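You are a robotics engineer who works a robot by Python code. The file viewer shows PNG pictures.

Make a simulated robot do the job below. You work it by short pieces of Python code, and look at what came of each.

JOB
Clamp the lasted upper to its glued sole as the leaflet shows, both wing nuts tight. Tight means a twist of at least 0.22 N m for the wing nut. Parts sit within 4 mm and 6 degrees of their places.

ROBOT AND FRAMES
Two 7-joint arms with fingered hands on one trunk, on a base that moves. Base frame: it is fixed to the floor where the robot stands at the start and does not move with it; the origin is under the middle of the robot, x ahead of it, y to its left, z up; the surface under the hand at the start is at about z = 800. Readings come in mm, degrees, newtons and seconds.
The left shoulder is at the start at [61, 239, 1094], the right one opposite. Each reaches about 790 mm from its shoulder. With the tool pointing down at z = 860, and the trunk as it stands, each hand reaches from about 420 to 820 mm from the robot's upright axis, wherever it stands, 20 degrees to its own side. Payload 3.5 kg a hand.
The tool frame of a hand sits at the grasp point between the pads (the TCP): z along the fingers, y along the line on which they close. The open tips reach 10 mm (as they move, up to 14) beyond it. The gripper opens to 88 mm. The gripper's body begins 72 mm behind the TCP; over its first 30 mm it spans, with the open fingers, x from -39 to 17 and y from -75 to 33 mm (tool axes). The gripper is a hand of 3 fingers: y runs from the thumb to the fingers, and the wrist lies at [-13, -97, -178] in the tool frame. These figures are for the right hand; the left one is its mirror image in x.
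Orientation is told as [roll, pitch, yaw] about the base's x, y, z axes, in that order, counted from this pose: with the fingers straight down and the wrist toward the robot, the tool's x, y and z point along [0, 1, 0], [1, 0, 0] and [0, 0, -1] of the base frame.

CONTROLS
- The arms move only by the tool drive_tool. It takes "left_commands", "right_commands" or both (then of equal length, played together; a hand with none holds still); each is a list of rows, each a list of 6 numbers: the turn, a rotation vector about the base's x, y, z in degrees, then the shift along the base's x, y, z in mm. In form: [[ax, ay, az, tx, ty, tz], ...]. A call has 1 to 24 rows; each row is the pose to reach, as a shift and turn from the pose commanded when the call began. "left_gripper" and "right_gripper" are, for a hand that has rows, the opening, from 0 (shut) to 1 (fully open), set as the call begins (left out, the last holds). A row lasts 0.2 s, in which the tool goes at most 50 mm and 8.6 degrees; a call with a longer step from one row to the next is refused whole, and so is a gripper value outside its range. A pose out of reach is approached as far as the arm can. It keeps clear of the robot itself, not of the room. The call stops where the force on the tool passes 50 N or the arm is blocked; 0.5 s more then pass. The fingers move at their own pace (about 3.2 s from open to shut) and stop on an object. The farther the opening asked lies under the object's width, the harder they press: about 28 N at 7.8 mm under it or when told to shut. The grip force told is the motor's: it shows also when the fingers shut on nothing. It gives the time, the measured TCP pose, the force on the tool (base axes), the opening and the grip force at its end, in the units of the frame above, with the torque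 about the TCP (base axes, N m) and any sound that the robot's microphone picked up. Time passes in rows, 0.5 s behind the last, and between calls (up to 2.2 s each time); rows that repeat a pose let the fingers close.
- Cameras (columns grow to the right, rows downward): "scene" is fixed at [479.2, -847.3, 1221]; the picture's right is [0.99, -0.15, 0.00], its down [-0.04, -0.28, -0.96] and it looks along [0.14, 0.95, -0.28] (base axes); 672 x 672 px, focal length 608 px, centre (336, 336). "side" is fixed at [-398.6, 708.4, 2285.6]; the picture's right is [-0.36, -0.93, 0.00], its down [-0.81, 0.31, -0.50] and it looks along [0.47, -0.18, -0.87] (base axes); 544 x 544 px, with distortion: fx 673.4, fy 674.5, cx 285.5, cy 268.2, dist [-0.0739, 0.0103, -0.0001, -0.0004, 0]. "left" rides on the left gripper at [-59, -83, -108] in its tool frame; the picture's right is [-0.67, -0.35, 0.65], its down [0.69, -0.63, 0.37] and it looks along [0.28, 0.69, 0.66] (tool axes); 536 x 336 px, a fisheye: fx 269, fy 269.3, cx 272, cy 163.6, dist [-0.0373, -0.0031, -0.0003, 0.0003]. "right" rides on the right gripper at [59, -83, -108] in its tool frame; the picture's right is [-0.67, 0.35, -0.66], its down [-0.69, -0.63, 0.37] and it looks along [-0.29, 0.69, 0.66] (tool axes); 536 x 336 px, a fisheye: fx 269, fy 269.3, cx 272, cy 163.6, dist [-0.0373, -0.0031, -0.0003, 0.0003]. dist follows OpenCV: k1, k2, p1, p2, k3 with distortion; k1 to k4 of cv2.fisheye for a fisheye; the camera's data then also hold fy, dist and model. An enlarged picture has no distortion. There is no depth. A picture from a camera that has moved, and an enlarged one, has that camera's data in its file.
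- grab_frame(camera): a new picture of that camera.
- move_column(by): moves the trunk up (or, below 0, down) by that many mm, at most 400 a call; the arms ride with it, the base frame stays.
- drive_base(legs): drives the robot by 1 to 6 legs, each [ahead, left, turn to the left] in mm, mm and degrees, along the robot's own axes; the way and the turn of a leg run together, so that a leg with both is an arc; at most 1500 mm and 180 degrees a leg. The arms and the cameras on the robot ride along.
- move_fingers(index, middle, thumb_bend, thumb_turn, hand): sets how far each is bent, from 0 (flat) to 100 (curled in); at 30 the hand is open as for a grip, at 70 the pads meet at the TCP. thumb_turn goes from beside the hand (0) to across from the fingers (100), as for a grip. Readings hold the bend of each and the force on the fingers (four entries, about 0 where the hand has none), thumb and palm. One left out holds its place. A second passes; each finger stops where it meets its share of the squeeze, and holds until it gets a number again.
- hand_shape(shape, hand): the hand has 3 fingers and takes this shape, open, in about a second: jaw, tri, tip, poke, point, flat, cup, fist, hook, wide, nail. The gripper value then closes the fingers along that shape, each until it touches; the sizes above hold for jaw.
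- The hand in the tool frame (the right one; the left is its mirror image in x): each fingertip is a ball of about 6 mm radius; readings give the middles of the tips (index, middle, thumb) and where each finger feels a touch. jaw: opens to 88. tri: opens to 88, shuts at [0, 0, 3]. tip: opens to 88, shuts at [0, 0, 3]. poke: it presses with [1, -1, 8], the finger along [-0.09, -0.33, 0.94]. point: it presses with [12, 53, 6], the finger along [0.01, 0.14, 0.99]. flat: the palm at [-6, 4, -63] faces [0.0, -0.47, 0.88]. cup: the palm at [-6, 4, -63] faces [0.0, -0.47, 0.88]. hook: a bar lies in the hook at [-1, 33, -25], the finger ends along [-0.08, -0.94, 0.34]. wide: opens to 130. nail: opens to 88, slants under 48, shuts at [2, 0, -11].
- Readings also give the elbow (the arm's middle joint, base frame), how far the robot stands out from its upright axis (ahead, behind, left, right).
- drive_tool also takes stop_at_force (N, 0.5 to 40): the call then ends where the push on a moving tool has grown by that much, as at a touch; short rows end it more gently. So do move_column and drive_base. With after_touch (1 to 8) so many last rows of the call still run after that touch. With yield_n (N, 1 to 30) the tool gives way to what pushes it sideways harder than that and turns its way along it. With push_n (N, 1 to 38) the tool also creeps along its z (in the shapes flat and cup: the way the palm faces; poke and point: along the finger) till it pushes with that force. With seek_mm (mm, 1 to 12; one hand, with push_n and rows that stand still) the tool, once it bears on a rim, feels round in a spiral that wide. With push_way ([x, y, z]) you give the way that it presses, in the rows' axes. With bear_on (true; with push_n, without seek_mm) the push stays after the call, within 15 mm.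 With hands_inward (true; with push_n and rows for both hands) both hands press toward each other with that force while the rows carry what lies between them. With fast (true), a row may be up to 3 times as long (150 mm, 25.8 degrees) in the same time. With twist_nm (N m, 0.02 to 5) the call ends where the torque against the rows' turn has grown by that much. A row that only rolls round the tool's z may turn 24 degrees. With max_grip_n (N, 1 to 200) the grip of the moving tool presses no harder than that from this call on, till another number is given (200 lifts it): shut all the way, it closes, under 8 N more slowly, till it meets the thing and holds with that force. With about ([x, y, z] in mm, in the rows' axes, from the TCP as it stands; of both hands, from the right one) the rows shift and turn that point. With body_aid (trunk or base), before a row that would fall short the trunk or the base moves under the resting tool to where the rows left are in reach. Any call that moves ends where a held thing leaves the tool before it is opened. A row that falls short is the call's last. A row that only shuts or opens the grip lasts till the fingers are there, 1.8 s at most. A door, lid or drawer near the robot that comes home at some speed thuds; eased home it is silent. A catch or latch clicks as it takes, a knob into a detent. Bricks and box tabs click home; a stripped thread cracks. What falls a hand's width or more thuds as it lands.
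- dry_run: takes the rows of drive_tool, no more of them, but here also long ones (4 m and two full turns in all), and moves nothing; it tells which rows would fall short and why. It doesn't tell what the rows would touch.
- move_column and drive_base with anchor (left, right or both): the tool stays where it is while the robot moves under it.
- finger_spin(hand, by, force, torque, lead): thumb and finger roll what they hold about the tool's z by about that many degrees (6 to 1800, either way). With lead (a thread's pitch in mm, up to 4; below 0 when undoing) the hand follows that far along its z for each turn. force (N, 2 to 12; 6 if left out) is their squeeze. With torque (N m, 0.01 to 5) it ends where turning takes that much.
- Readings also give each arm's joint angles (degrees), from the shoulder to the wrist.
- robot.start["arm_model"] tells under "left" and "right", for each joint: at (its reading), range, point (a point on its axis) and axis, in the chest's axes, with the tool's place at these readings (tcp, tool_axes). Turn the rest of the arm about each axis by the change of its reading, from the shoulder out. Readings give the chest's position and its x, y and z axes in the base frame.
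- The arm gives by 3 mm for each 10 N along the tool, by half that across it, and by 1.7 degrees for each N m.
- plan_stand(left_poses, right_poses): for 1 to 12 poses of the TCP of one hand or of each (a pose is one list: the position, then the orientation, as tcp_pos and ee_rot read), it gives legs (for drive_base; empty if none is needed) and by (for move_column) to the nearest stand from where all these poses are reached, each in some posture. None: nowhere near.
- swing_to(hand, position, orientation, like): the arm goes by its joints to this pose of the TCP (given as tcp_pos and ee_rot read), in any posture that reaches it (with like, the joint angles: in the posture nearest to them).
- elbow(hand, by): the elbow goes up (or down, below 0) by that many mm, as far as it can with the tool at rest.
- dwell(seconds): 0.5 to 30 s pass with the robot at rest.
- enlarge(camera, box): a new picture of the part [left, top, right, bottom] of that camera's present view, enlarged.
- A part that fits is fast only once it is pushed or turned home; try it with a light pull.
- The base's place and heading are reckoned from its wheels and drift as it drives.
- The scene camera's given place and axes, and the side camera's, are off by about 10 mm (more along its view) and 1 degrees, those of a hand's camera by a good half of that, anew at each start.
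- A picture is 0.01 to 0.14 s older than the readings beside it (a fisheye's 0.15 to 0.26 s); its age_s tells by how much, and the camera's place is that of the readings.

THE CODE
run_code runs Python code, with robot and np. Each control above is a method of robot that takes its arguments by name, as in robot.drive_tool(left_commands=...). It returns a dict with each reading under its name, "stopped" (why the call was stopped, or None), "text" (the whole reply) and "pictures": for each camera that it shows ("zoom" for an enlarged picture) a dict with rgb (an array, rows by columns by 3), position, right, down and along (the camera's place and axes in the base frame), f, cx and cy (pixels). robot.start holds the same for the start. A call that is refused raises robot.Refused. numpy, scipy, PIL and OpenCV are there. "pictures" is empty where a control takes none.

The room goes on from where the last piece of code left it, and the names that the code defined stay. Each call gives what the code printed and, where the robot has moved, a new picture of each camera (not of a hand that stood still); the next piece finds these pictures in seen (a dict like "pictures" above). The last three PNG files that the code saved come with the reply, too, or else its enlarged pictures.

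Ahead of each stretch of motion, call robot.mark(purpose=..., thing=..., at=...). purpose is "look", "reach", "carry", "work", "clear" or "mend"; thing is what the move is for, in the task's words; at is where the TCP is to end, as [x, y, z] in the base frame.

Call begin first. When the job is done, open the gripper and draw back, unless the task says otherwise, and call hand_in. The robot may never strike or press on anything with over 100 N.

Request:
begin()

```text
The code runs in /workdir/runs/start0.
time: 0.0
left_tcp_pos: [321.9, 419.6, 1117.0]
left_ee_rot: [-0.1, 0.0, 0.0]
left_ft_force: [-0.4, -0.4, -0.5]
left_moment: [-0.01, 0.01, -0.02]
left_opening: 87.7
left_grip_force: 0.0
left_shape: jaw
left_bend: [30.0, 30.0, 30.0, 97.0]
left_finger forces: [0.0, 0.0, 0.0, 0.1, 0.1, 0.0]
left_fingertips: [[-5.1, 49.2, 2.2], [8.4, 50.0, 2.4], [-0.8, -49.8, 1.3]]
left_joint angles: [-33.8, 86.1, 89.1, 124.9, 138.8, -112.8, 64.6]
left_elbow: [18.4, 537.3, 1126.9]
right_tcp_pos: [437.2, 86.2, 1107.3]
right_ee_rot: [0.0, 0.2, 0.0]
right_ft_force: [-0.2, -0.3, 0.7]
right_moment: [0.01, 0.0, 0.0]
right_opening: 87.6
right_grip_force: 0.1
right_shape: jaw
right_bend: [30.0, 30.0, 30.0, 97.0]
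right_finger forces: [0.0, 0.0, 0.0, 0.0, 0.0, 0.0]
right_fingertips: [[5.6, 49.4, 1.9], [-9.5, 49.3, 3.2], [0.2, -49.9, 0.3]]
right_joint angles: [140.9, 33.2, -85.6, 99.2, -118.1, 100.2, -114.6]
right_elbow: [320.3, -213.2, 1313.6]
trunk travel left (down, up): [-175.0, 279.0]
robot x, y, heading: [-0.8, 1.9, -0.1]
stands out: [502.0, 230.0, 609.0, 295.0]
chest position: [34.2, 2.4, 1096.1]
chest axes: [[0.9784, -0.0004, -0.2068], [0.0, 1.0, -0.0019], [0.2068, 0.0018, 0.9784]]
at 0 s; pictures: scene, right, left, side
```

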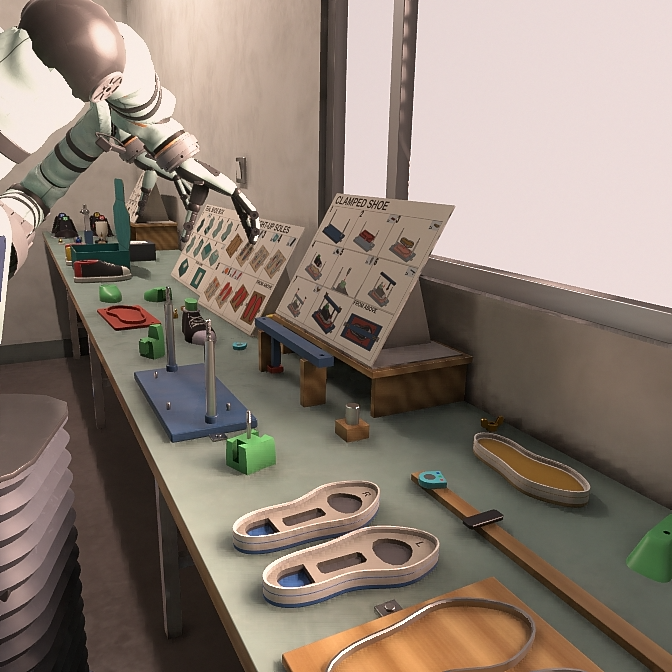

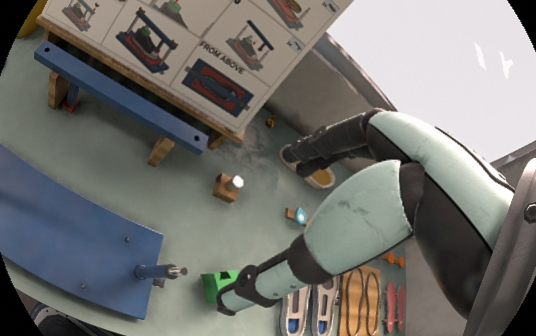

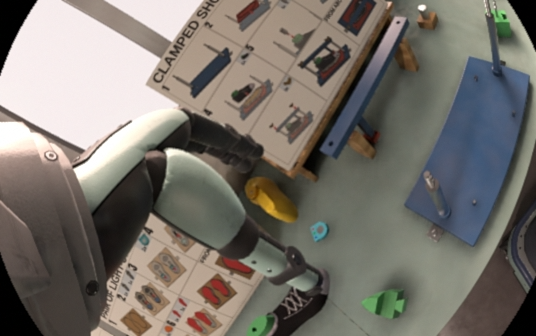

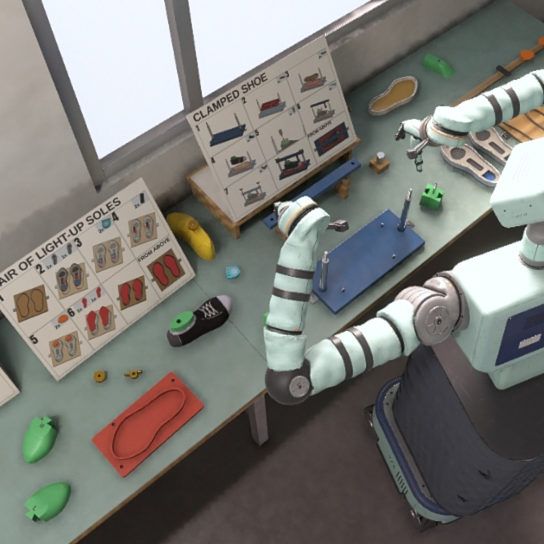

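```python
from PIL import Image
import os
def save(p,name):
    Image.fromarray(np.asarray(p['rgb']).astype('uint8')).save(name)
r=robot.enlarge(camera='scene',box=[270,180,470,380]); z1=r['pictures']['zoom']; print(z1['rgb'].shape,{k:v for k,v in z1.items() if k!='rgb'})
r=robot.enlarge(camera='side',box=[180,30,370,220]); z2=r['pictures']['zoom']
print(r['text'])
print(robot.start.keys())
print(robot.start['arm_model'])
```

```text
(672, 672, 3) {'position': array([ 479.2, -847.3, 1221. ]), 'right': array([ 0.9887, -0.1498,  0.    ]), 'down': array([-0.0418, -0.2759, -0.9603]), 'along': array([ 0.1438,  0.9494, -0.2791]), 'f': 2042.9, 'cx': 221.8, 'cy': 524.2, 'age_s': 0.065}
2.83 times; it has an f, cx and cy of its own
dict_keys(['stopped', 'text', 'time', 'left_tcp_pos', 'left_ee_rot', 'left_ft_force', 'left_moment', 'left_opening', 'left_grip_force', 'left_shape', 'left_bend', 'left_finger forces', 'left_fingertips', 'left_joint angles', 'left_elbow', 'right_tcp_pos', 'right_ee_rot', 'right_ft_force', 'right_moment', 'right_opening', 'right_grip_force', 'right_shape', 'right_bend', 'right_finger forces', 'right_fingertips', 'right_joint angles', 'right_elbow', 'trunk travel left (down, up)', 'robot x, y, heading', 'stands out', 'chest position', 'chest axes', 'pictures', 'arm_model'])
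{'left': {'at': [-33.82, 86.13, 89.12, 124.9, 138.79, -112.84, 64.64], 'range': [[-66.0, 170.0], [-23.0, 147.0], [-147.0, 147.0], [2.0, 144.0], [-164.0, 164.0], [-164.0, 164.0], [-172.0, 172.0]], 'point': [[37.0, 171.0, 1.1], [25.9, 237.3, 4.4], [7.8, 325.8, 3.7], [-19.1, 535.7, 26.2], [35.1, 518.2, 103.4], [141.9, 427.6, 238.2], [183.4, 427.7, 202.2]], 'axis': [[0.0011, -0.9548, -0.2973], [0.8321, 0.1658, -0.5293], [0.2004, -0.9797, 0.0081], [0.824, 0.164, -0.5423], [-0.5493, 0.466, -0.6937], [-0.8908, -0.3698, -0.2641], [-0.7551, -0.0019, 0.6556]], 'slides': [False, False, False, False, False, False, False], 'tcp': [273.7, 415.4, 84.5], 'tool_axes': [[0.0002, 1.0, 0.0032], [0.978, -0.0009, 0.2085], [0.2085, 0.003, -0.978]]}, 'right': {'at': [140.85, 33.25, -85.61, 99.16, -118.12, 100.15, -114.58], 'range': [[-66.0, 170.0], [-23.0, 147.0], [-147.0, 147.0], [2.0, 144.0], [-164.0, 164.0], [-164.0, 164.0], [-172.0, 172.0]], 'point': [[37.2, -175.1, 0.5], [49.7, -232.1, 34.2], [104.3, -236.2, 106.0], [235.1, -217.0, 272.7], [254.4, -123.4, 280.9], [257.6, 68.5, 250.5], [299.1, 68.7, 214.4]], 'axis': [[-0.0004, -0.9559, 0.2938], [0.7771, -0.1851, -0.6015], [0.6047, -0.0453, 0.7951], [-0.7882, 0.1094, 0.6057], [0.0167, 0.9875, -0.1566], [-0.1398, 0.3627, -0.9214], [0.7545, 0.0027, -0.6563]], 'slides': [False, False, False, False, False, False, False], 'tcp': [389.3, 81.8, 96.7], 'tool_axes': [[-0.001, 1.0, 0.0029], [0.9782, 0.0004, 0.2076], [0.2076, 0.0031, -0.9782]]}}
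at 0 s; pictures: 002_zoom.png, 003_zoom.png
```

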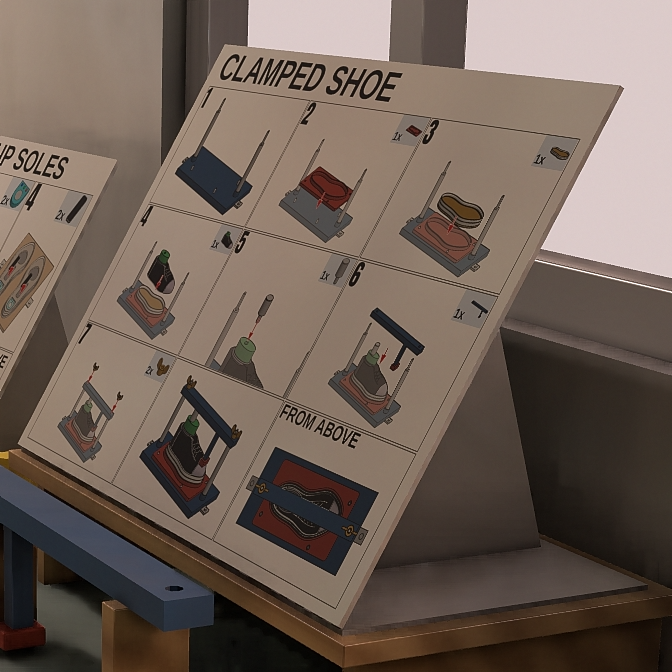

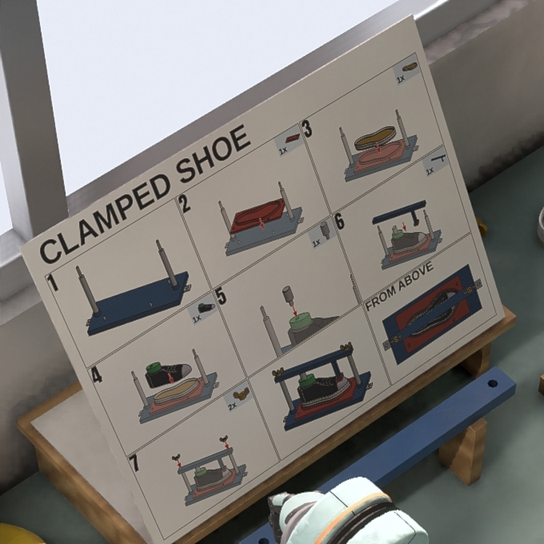

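```python
import cv2
def zoom(cam,box):
    r=robot.enlarge(camera=cam,box=[int(b) for b in box]); return r['pictures']['zoom']
def tile(ps,name,cols=2):
    ims=[np.asarray(p['rgb'] if isinstance(p,dict) else p).astype('uint8') for p in ps]
    h=max(i.shape[0] for i in ims); w=max(i.shape[1] for i in ims)
    rows=(len(ims)+cols-1)//cols
    out=np.zeros((h*rows,w*cols,3),'uint8')
    for k,i in enumerate(ims):
        out[(k//cols)*h:(k//cols)*h+i.shape[0],(k%cols)*w:(k%cols)*w+i.shape[1]]=i
    Image.fromarray(out).save(name)
a=[zoom('scene',b) for b in ([315,200,385,270],[365,205,435,275],[295,238,365,308],[355,248,425,318])]
tile(a,'l1.png')
b=[zoom('scene',b) for b in ([280,272,350,342],[325,290,395,360])]
tile(b,'l2.png')
c=[zoom('side',b) for b in ([195,95,265,165],[245,60,335,150],[210,135,280,205],[265,110,355,200])]
tile(c,'l3.png')
```

```text
at 0 s; pictures: l1.png, l2.png, l3.png
```

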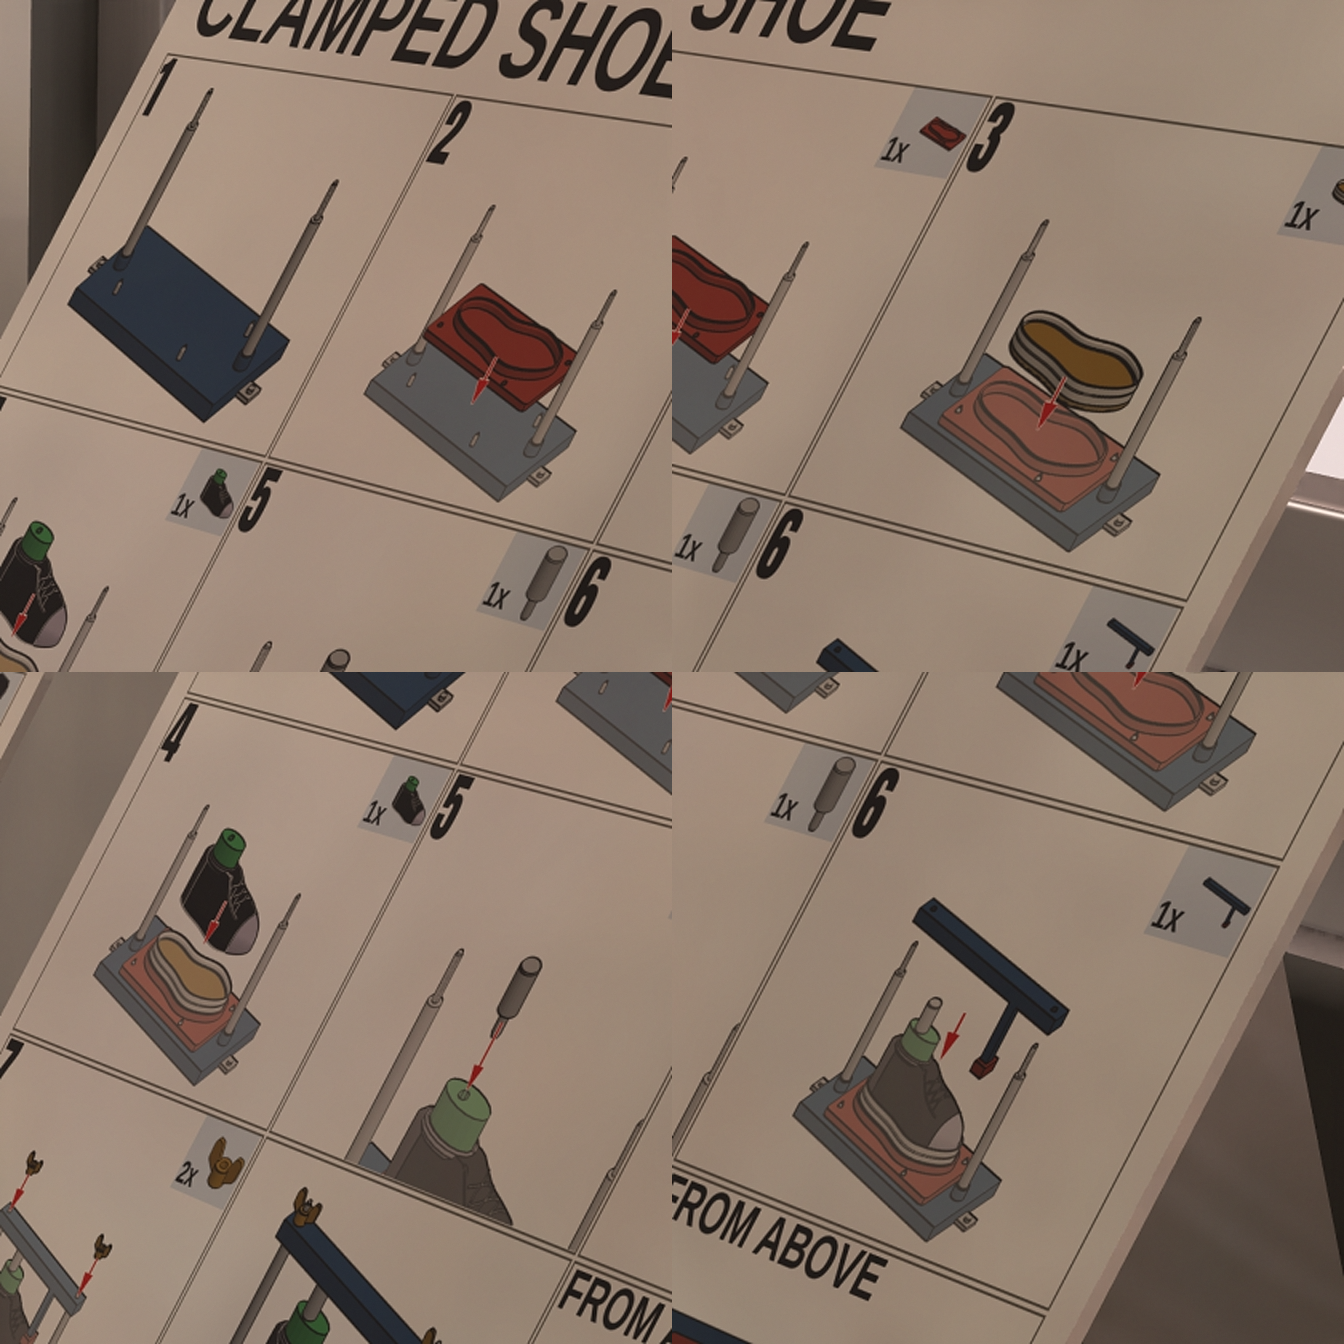

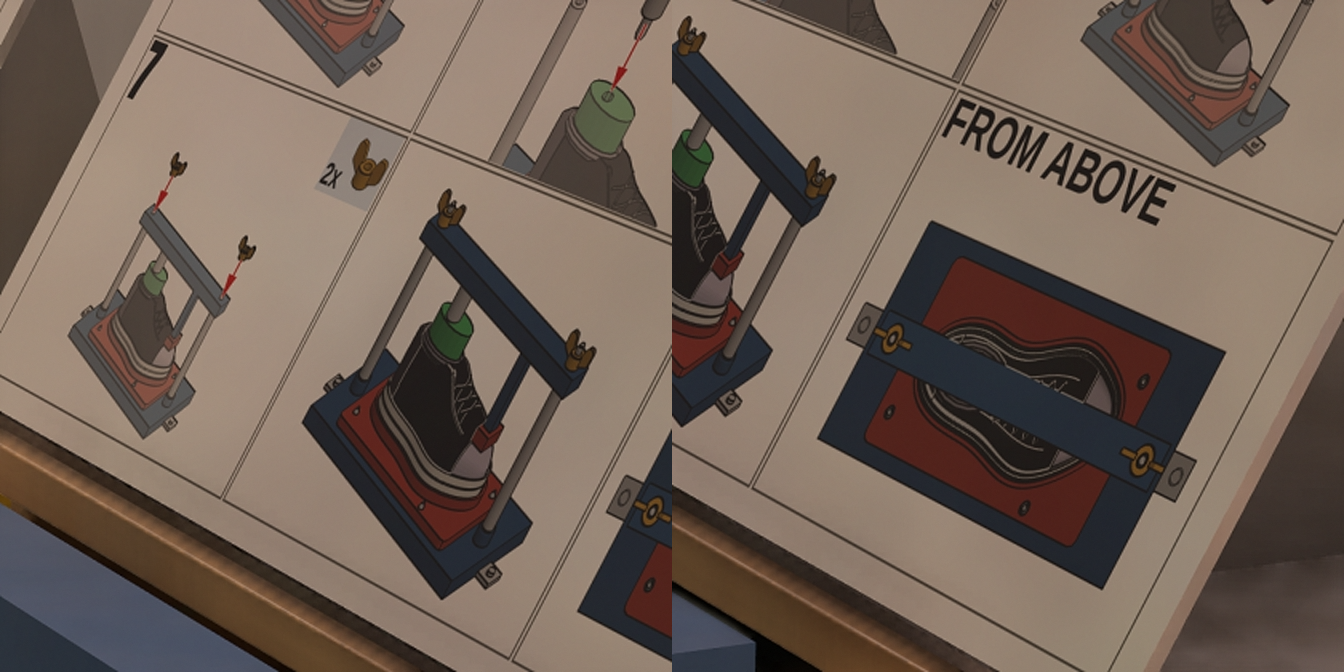

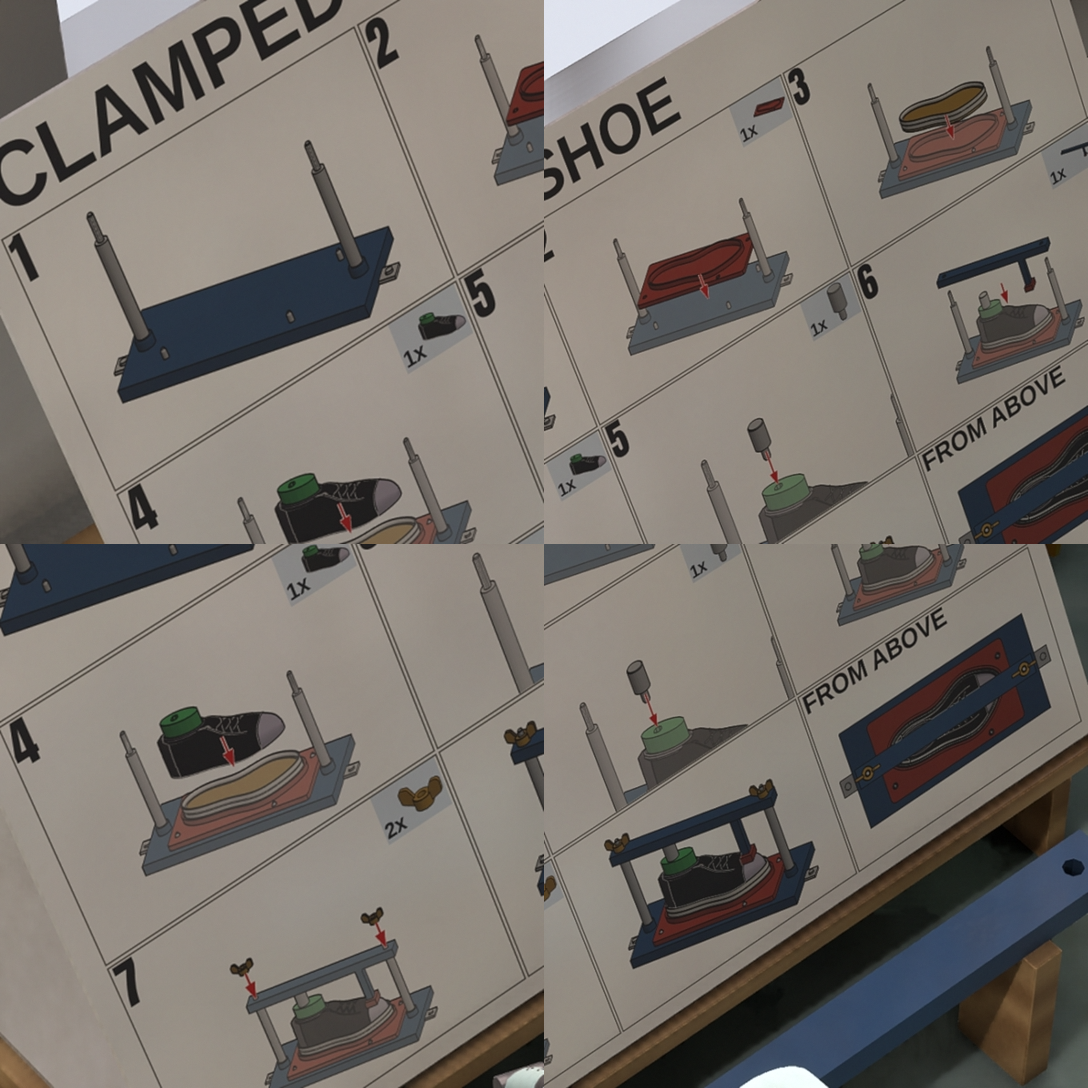

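```python
S={}
S['pad']=zoom('side',[85,360,210,485]); S['upper']=zoom('side',[155,275,245,365]); S['base']=zoom('side',[300,180,440,320]); S['nut']=zoom('side',[75,330,165,420])
tile([S['pad'],S['upper'],S['base'],S['nut']],'l1.png')
S['beam']=zoom('side',[255,135,395,275]); S['sole']=zoom('side',[335,50,435,150]); S['far']=zoom('side',[400,0,544,144]); S['left']=zoom('side',[0,380,164,544])
tile([S['beam'],S['sole'],S['far'],S['left']],'l2.png')
C={}
C['base']=zoom('scene',[110,280,280,450]); C['beam']=zoom('scene',[240,305,380,445]); C['sole']=zoom('scene',[460,390,600,530]); C['far']=zoom('scene',[85,240,225,380])
tile([C['base'],C['beam'],C['sole'],C['far']],'l3.png')
```

```text
at 0 s; pictures: l1.png, l2.png, l3.png
```

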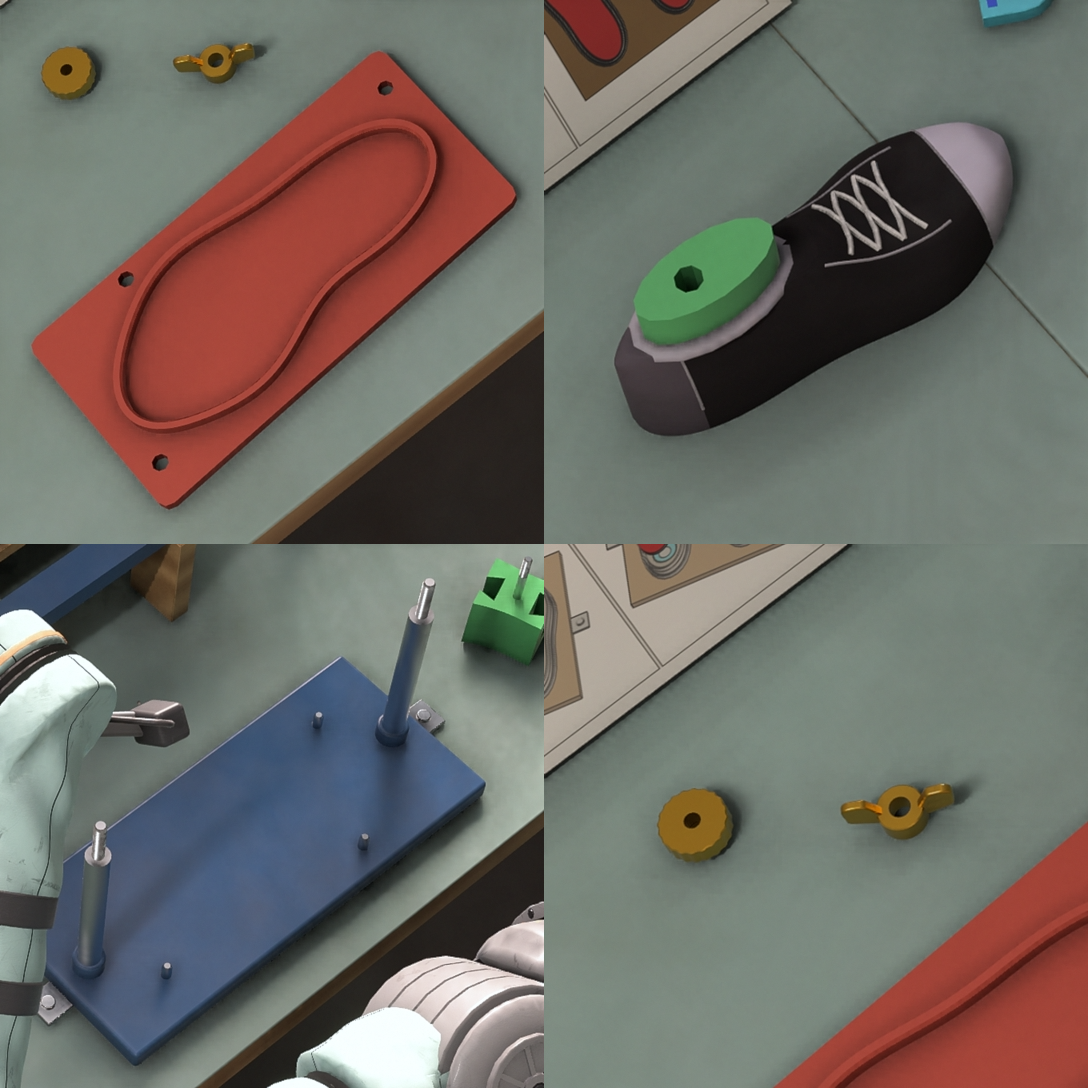

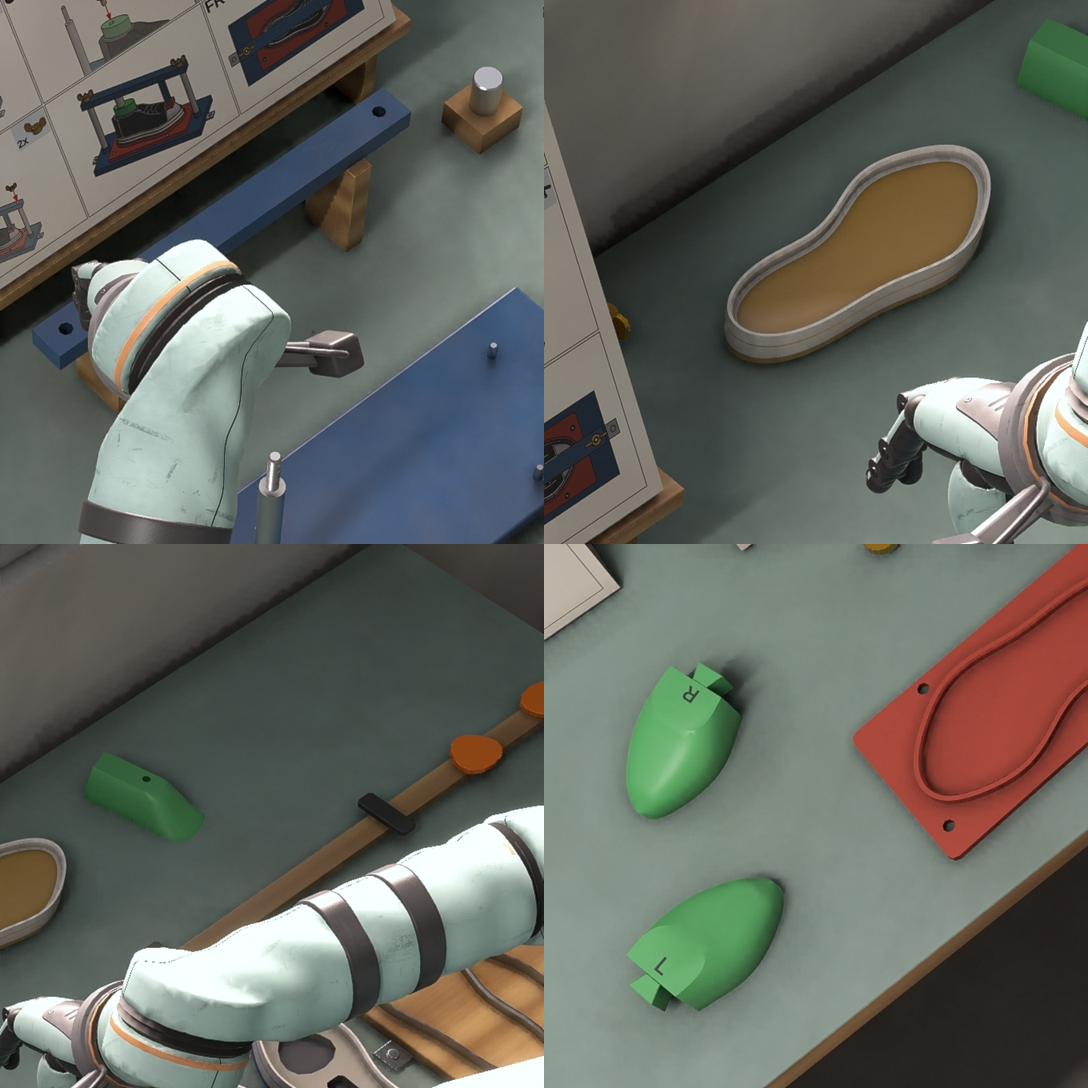

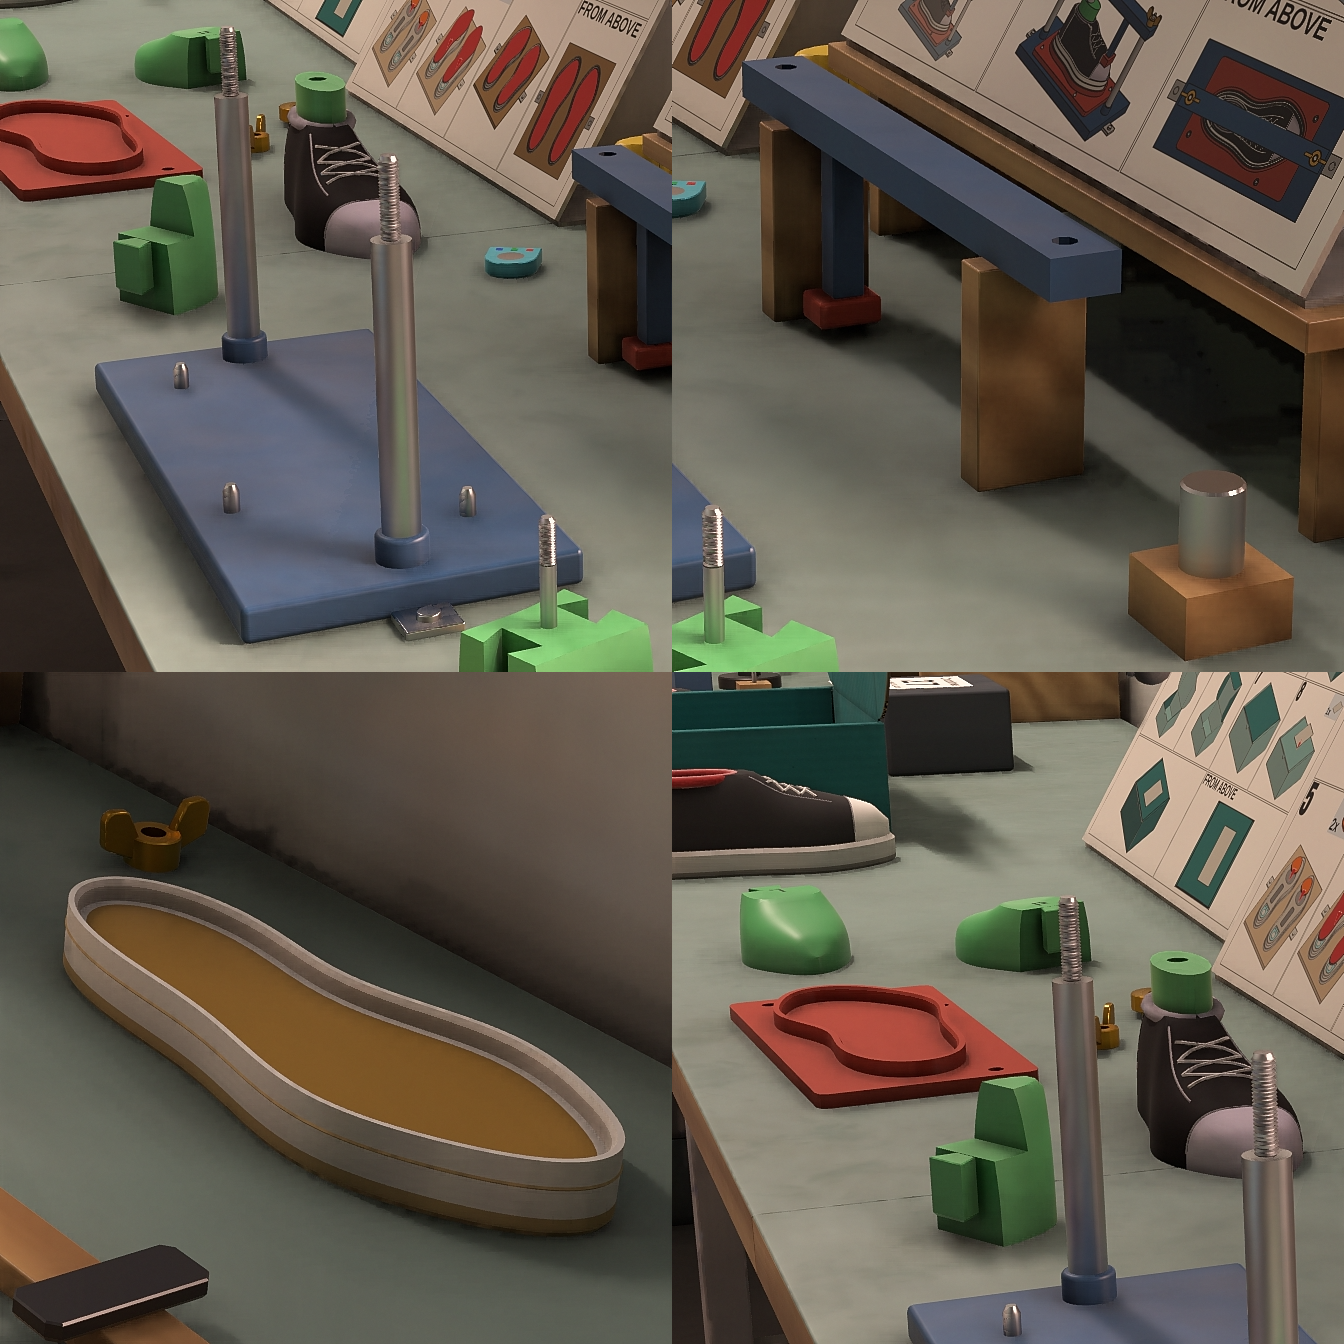

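```python
np.set_printoptions(precision=2,suppress=True,linewidth=160)
def ray(p,u,v):
    m=p.get('model',None)
    if 'dist' in p and p['dist'] is not None:
        K=np.array([[p['f'],0,p['cx']],[0,p.get('fy',p['f']),p['cy']],[0,0,1.]])
        pt=np.array([[[u,v]]],float)
        if len(p['dist'])==4: x,y=cv2.fisheye.undistortPoints(pt,K,np.array(p['dist'],float))[0,0]
        else: x,y=cv2.undistortPoints(pt,K,np.array(p['dist'],float))[0,0]
    else:
        x,y=(u-p['cx'])/p['f'],(v-p['cy'])/p['f']
    d=x*np.array(p['right'])+y*np.array(p['down'])+np.array(p['along'])
    return np.array(p['position'],float),d/np.linalg.norm(d)
def onz(p,u,v,z):
    o,d=ray(p,u,v); return o+d*(z-o[2])/d[2]
def tri(*rs):
    A=np.zeros((3,3));b=np.zeros(3)
    for o,d in rs:
        M=np.eye(3)-np.outer(d,d);A+=M;b+=M@o
    X=np.linalg.solve(A,b)
    return X,[round(float(np.linalg.norm(np.cross(X-o,d))),2) for o,d in rs]
for n,a,b in [('postR',(429,582-544),(388,157)),('postL',(100,826-544),(228,29)),('pinL',(167,965-544),(181,365)),('pinN',(364,838-544),(231,485)),('pinF',(318,715-544),(467,488)),('cNR',(485,783-544),(245,613)),('cFR',(342,657-544),(581,550)),('cNL',(136,1055-544),(97,365))]:
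    print(n,*tri(ray(S['base'],*a),ray(C['base'],*b)))
print('beamR',*tri(ray(S['beam'],379,112),ray(C['beam'],1065-672,241)))
print('beamL',*tri(ray(S['beam'],66,329),ray(C['beam'],786-672,67)))
print('pin',*tri(ray(S['beam'],488,76),ray(C['beam'],1213-672,482)))
print('upperhole',*tri(ray(S['upper'],689-544,278),ray(C['far'],1178-672,959-672)))
print('padholeHeel',*tri(ray(S['pad'],385,88),ray(C['far'],996-672,1069-672)))
print('padholeToe',*tri(ray(S['pad'],160,462),ray(C['far'],768-672,1004-672)))
print('nutL',onz(S['pad'],216,60,812),'nutR',onz(C['sole'],153,831-672,812))
print('sole',onz(S['sole'],735-544,320,820),onz(S['sole'],975-544,155,820))
for k,p in robot.start['pictures'].items(): print(k,{a:b for a,b in p.items() if a!='rgb'})
```

```text
postR [412.47  75.73 979.93] [8.92, 8.92]
postL [322.46 336.95 980.11] [9.64, 9.64]
pinL [294.12 293.61 824.52] [8.41, 8.41]
pinN [334.9 134.7 824.1] [8.56, 8.56]
pinF [434.78 119.96 822.35] [8.21, 8.21]
cNR [350.59  34.85 810.73] [7.94, 7.94]
cFR [481.03  78.05 808.61] [8.75, 8.75]
cNL [247.16 334.6  812.82] [8.27, 8.27]
beamR [596.79 137.63 893.19] [8.65, 8.65]
beamL [506.72 399.43 893.56] [9.04, 9.04]
pin [632.94  31.62 842.71] [7.49, 7.49]
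upperhole [331.11 698.16 873.98] [9.57, 9.57]
padholeHeel [224.43 754.91 803.63] [9.34, 9.34]
padholeToe [ 71.21 918.5  806.9 ] [9.56, 9.56]
nutL [259.64 833.58 812.  ] nutR [863.24   8.05 812.  ]
sole [807.54 -23.21 820.  ] [ 872.42 -201.89  820.  ]
scene {'position': array([ 479.2, -847.3, 1221. ]), 'right': array([ 0.99, -0.15,  0.  ]), 'down': array([-0.04, -0.28, -0.96]), 'along': array([ 0.14,  0.95, -0.28]), 'f': 608.0, 'cx': 336.0, 'cy': 336.0, 'age_s': 0.065}
right {'position': array([ 355.8,  146. , 1214. ]), 'right': array([ 0.35, -0.67,  0.66]), 'down': array([-0.63, -0.69, -0.36]), 'along': array([ 0.69, -0.29, -0.66]), 'f': 269.0, 'cx': 272.0, 'cy': 163.6, 'fy': 269.3, 'dist': array([-0.04, -0.  , -0.  ,  0.  ]), 'model': 'fisheye', 'age_s': 0.187}
left {'position': array([ 240.4,  362.7, 1226.3]), 'right': array([-0.35, -0.67, -0.65]), 'down': array([-0.63,  0.69, -0.37]), 'along': array([ 0.69,  0.28, -0.66]), 'f': 269.0, 'cx': 272.0, 'cy': 163.6, 'fy': 269.3, 'dist': array([-0.04, -0.  , -0.  ,  0.  ]), 'model': 'fisheye', 'age_s': 0.217}
side {'position': array([-398.6,  708.4, 2285.6]), 'right': array([-0.36, -0.93,  0.  ]), 'down': array([-0.81,  0.31, -0.5 ]), 'along': array([ 0.47, -0.18, -0.87]), 'f': 673.4, 'cx': 285.5, 'cy': 268.2, 'fy': 674.5, 'dist': array([-0.07,  0.01, -0.  , -0.  ,  0.  ]), 'model': 'radial', 'age_s': 0.072}
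at 0 s; pictures: none, as the robot has not moved
```

```python
from scipy.spatial.transform import Rotation as Rot
from PIL import ImageDraw
def camR(p): 
    R=np.array([p['right'],p['down'],p['along']],float).T
    U,_,Vt=np.linalg.svd(R); return U@Vt
def projc(p,Xc):
    Xc=np.atleast_2d(Xc)
    if 'dist' in p and p['dist'] is not None:
        K=np.array([[p['f'],0,p['cx']],[0,p.get('fy',p['f']),p['cy']],[0,0,1.]])
        k=np.array(p['dist'],float)
        if len(k)==4:
            r=np.hypot(Xc[:,0],Xc[:,1]); th=np.arctan2(r,Xc[:,2]); td=th*(1+k[0]*th**2+k[1]*th**4+k[2]*th**6+k[3]*th**8)
            return np.c_[K[0,0]*td*Xc[:,0]/r+K[0,2],K[1,1]*td*Xc[:,1]/r+K[1,2]]
        return cv2.projectPoints(Xc.reshape(-1,1,3),np.zeros(3),np.zeros(3),K,k)[0][:,0]
    return np.c_[p['f']*Xc[:,0]/Xc[:,2]+p['cx'],p['f']*Xc[:,1]/Xc[:,2]+p['cy']]
def proj0(p,X):
    return projc(p,(np.atleast_2d(X)-np.array(p['position']))@camR(p))
P0=robot.start['pictures']
zs=[zoom('right',b) for b in ([60,200,240,320],[20,20,230,160],[180,100,360,220],[190,230,330,330])]
tile(zs,'l1.png')
for z in zs: print(z['rgb'].shape,{a:b for a,b in z.items() if a!='rgb'})
zl=[zoom('left',b) for b in ([380,140,536,250],[400,0,536,110],[240,230,420,336],[290,0,450,170])]
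tile(zl,'l2.png')
for z in zl: print(z['rgb'].shape,{a:b for a,b in z.items() if a!='rgb'})
tile([zoom('scene',[165,150,275,260]),zoom('scene',[115,140,215,240])],'l3.png')
```

```text
(536, 536, 3) {'position': array([ 355.8,  146. , 1214. ]), 'right': array([ 0.35, -0.67,  0.66]), 'down': array([-0.63, -0.69, -0.36]), 'along': array([ 0.69, -0.29, -0.66]), 'f': 447.9, 'cx': 589.7, 'cy': 19.9, 'age_s': 0.187}
(536, 536, 3) {'position': array([ 355.8,  146. , 1214. ]), 'right': array([ 0.35, -0.67,  0.66]), 'down': array([-0.63, -0.69, -0.36]), 'along': array([ 0.69, -0.29, -0.66]), 'f': 251.6, 'cx': 539.2, 'cy': 539.2, 'age_s': 0.187}
(536, 536, 3) {'position': array([ 355.8,  146. , 1214. ]), 'right': array([ 0.35, -0.67,  0.66]), 'down': array([-0.63, -0.69, -0.36]), 'along': array([ 0.69, -0.29, -0.66]), 'f': 750.5, 'cx': 274.3, 'cy': 279.0, 'age_s': 0.187}
(536, 536, 3) {'position': array([ 355.8,  146. , 1214. ]), 'right': array([ 0.35, -0.67,  0.66]), 'down': array([-0.63, -0.69, -0.36]), 'along': array([ 0.69, -0.29, -0.66]), 'f': 846.5, 'cx': 316.6, 'cy': -160.3, 'age_s': 0.187}
(536, 536, 3) {'position': array([ 240.4,  362.7, 1226.3]), 'right': array([-0.35, -0.67, -0.65]), 'down': array([-0.63,  0.69, -0.37]), 'along': array([ 0.69,  0.28, -0.66]), 'f': 391.3, 'cx': -168.0, 'cy': 181.7, 'age_s': 0.217}
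(536, 536, 3) {'position': array([ 240.4,  362.7, 1226.3]), 'right': array([-0.35, -0.67, -0.65]), 'down': array([-0.63,  0.69, -0.37]), 'along': array([ 0.69,  0.28, -0.66]), 'f': 278.7, 'cx': -61.9, 'cy': 597.6, 'age_s': 0.217}
(536, 536, 3) {'position': array([ 240.4,  362.7, 1226.3]), 'right': array([-0.35, -0.67, -0.65]), 'down': array([-0.63,  0.69, -0.37]), 'along': array([ 0.69,  0.28, -0.66]), 'f': 585.5, 'cx': 83.3, 'cy': -69.8, 'age_s': 0.217}
(536, 536, 3) {'position': array([ 240.4,  362.7, 1226.3]), 'right': array([-0.35, -0.67, -0.65]), 'down': array([-0.63,  0.69, -0.37]), 'along': array([ 0.69,  0.28, -0.66]), 'f': 572.2, 'cx': -34.3, 'cy': 519.3, 'age_s': 0.217}
at 0 s; pictures: l1.png, l2.png, l3.png
```

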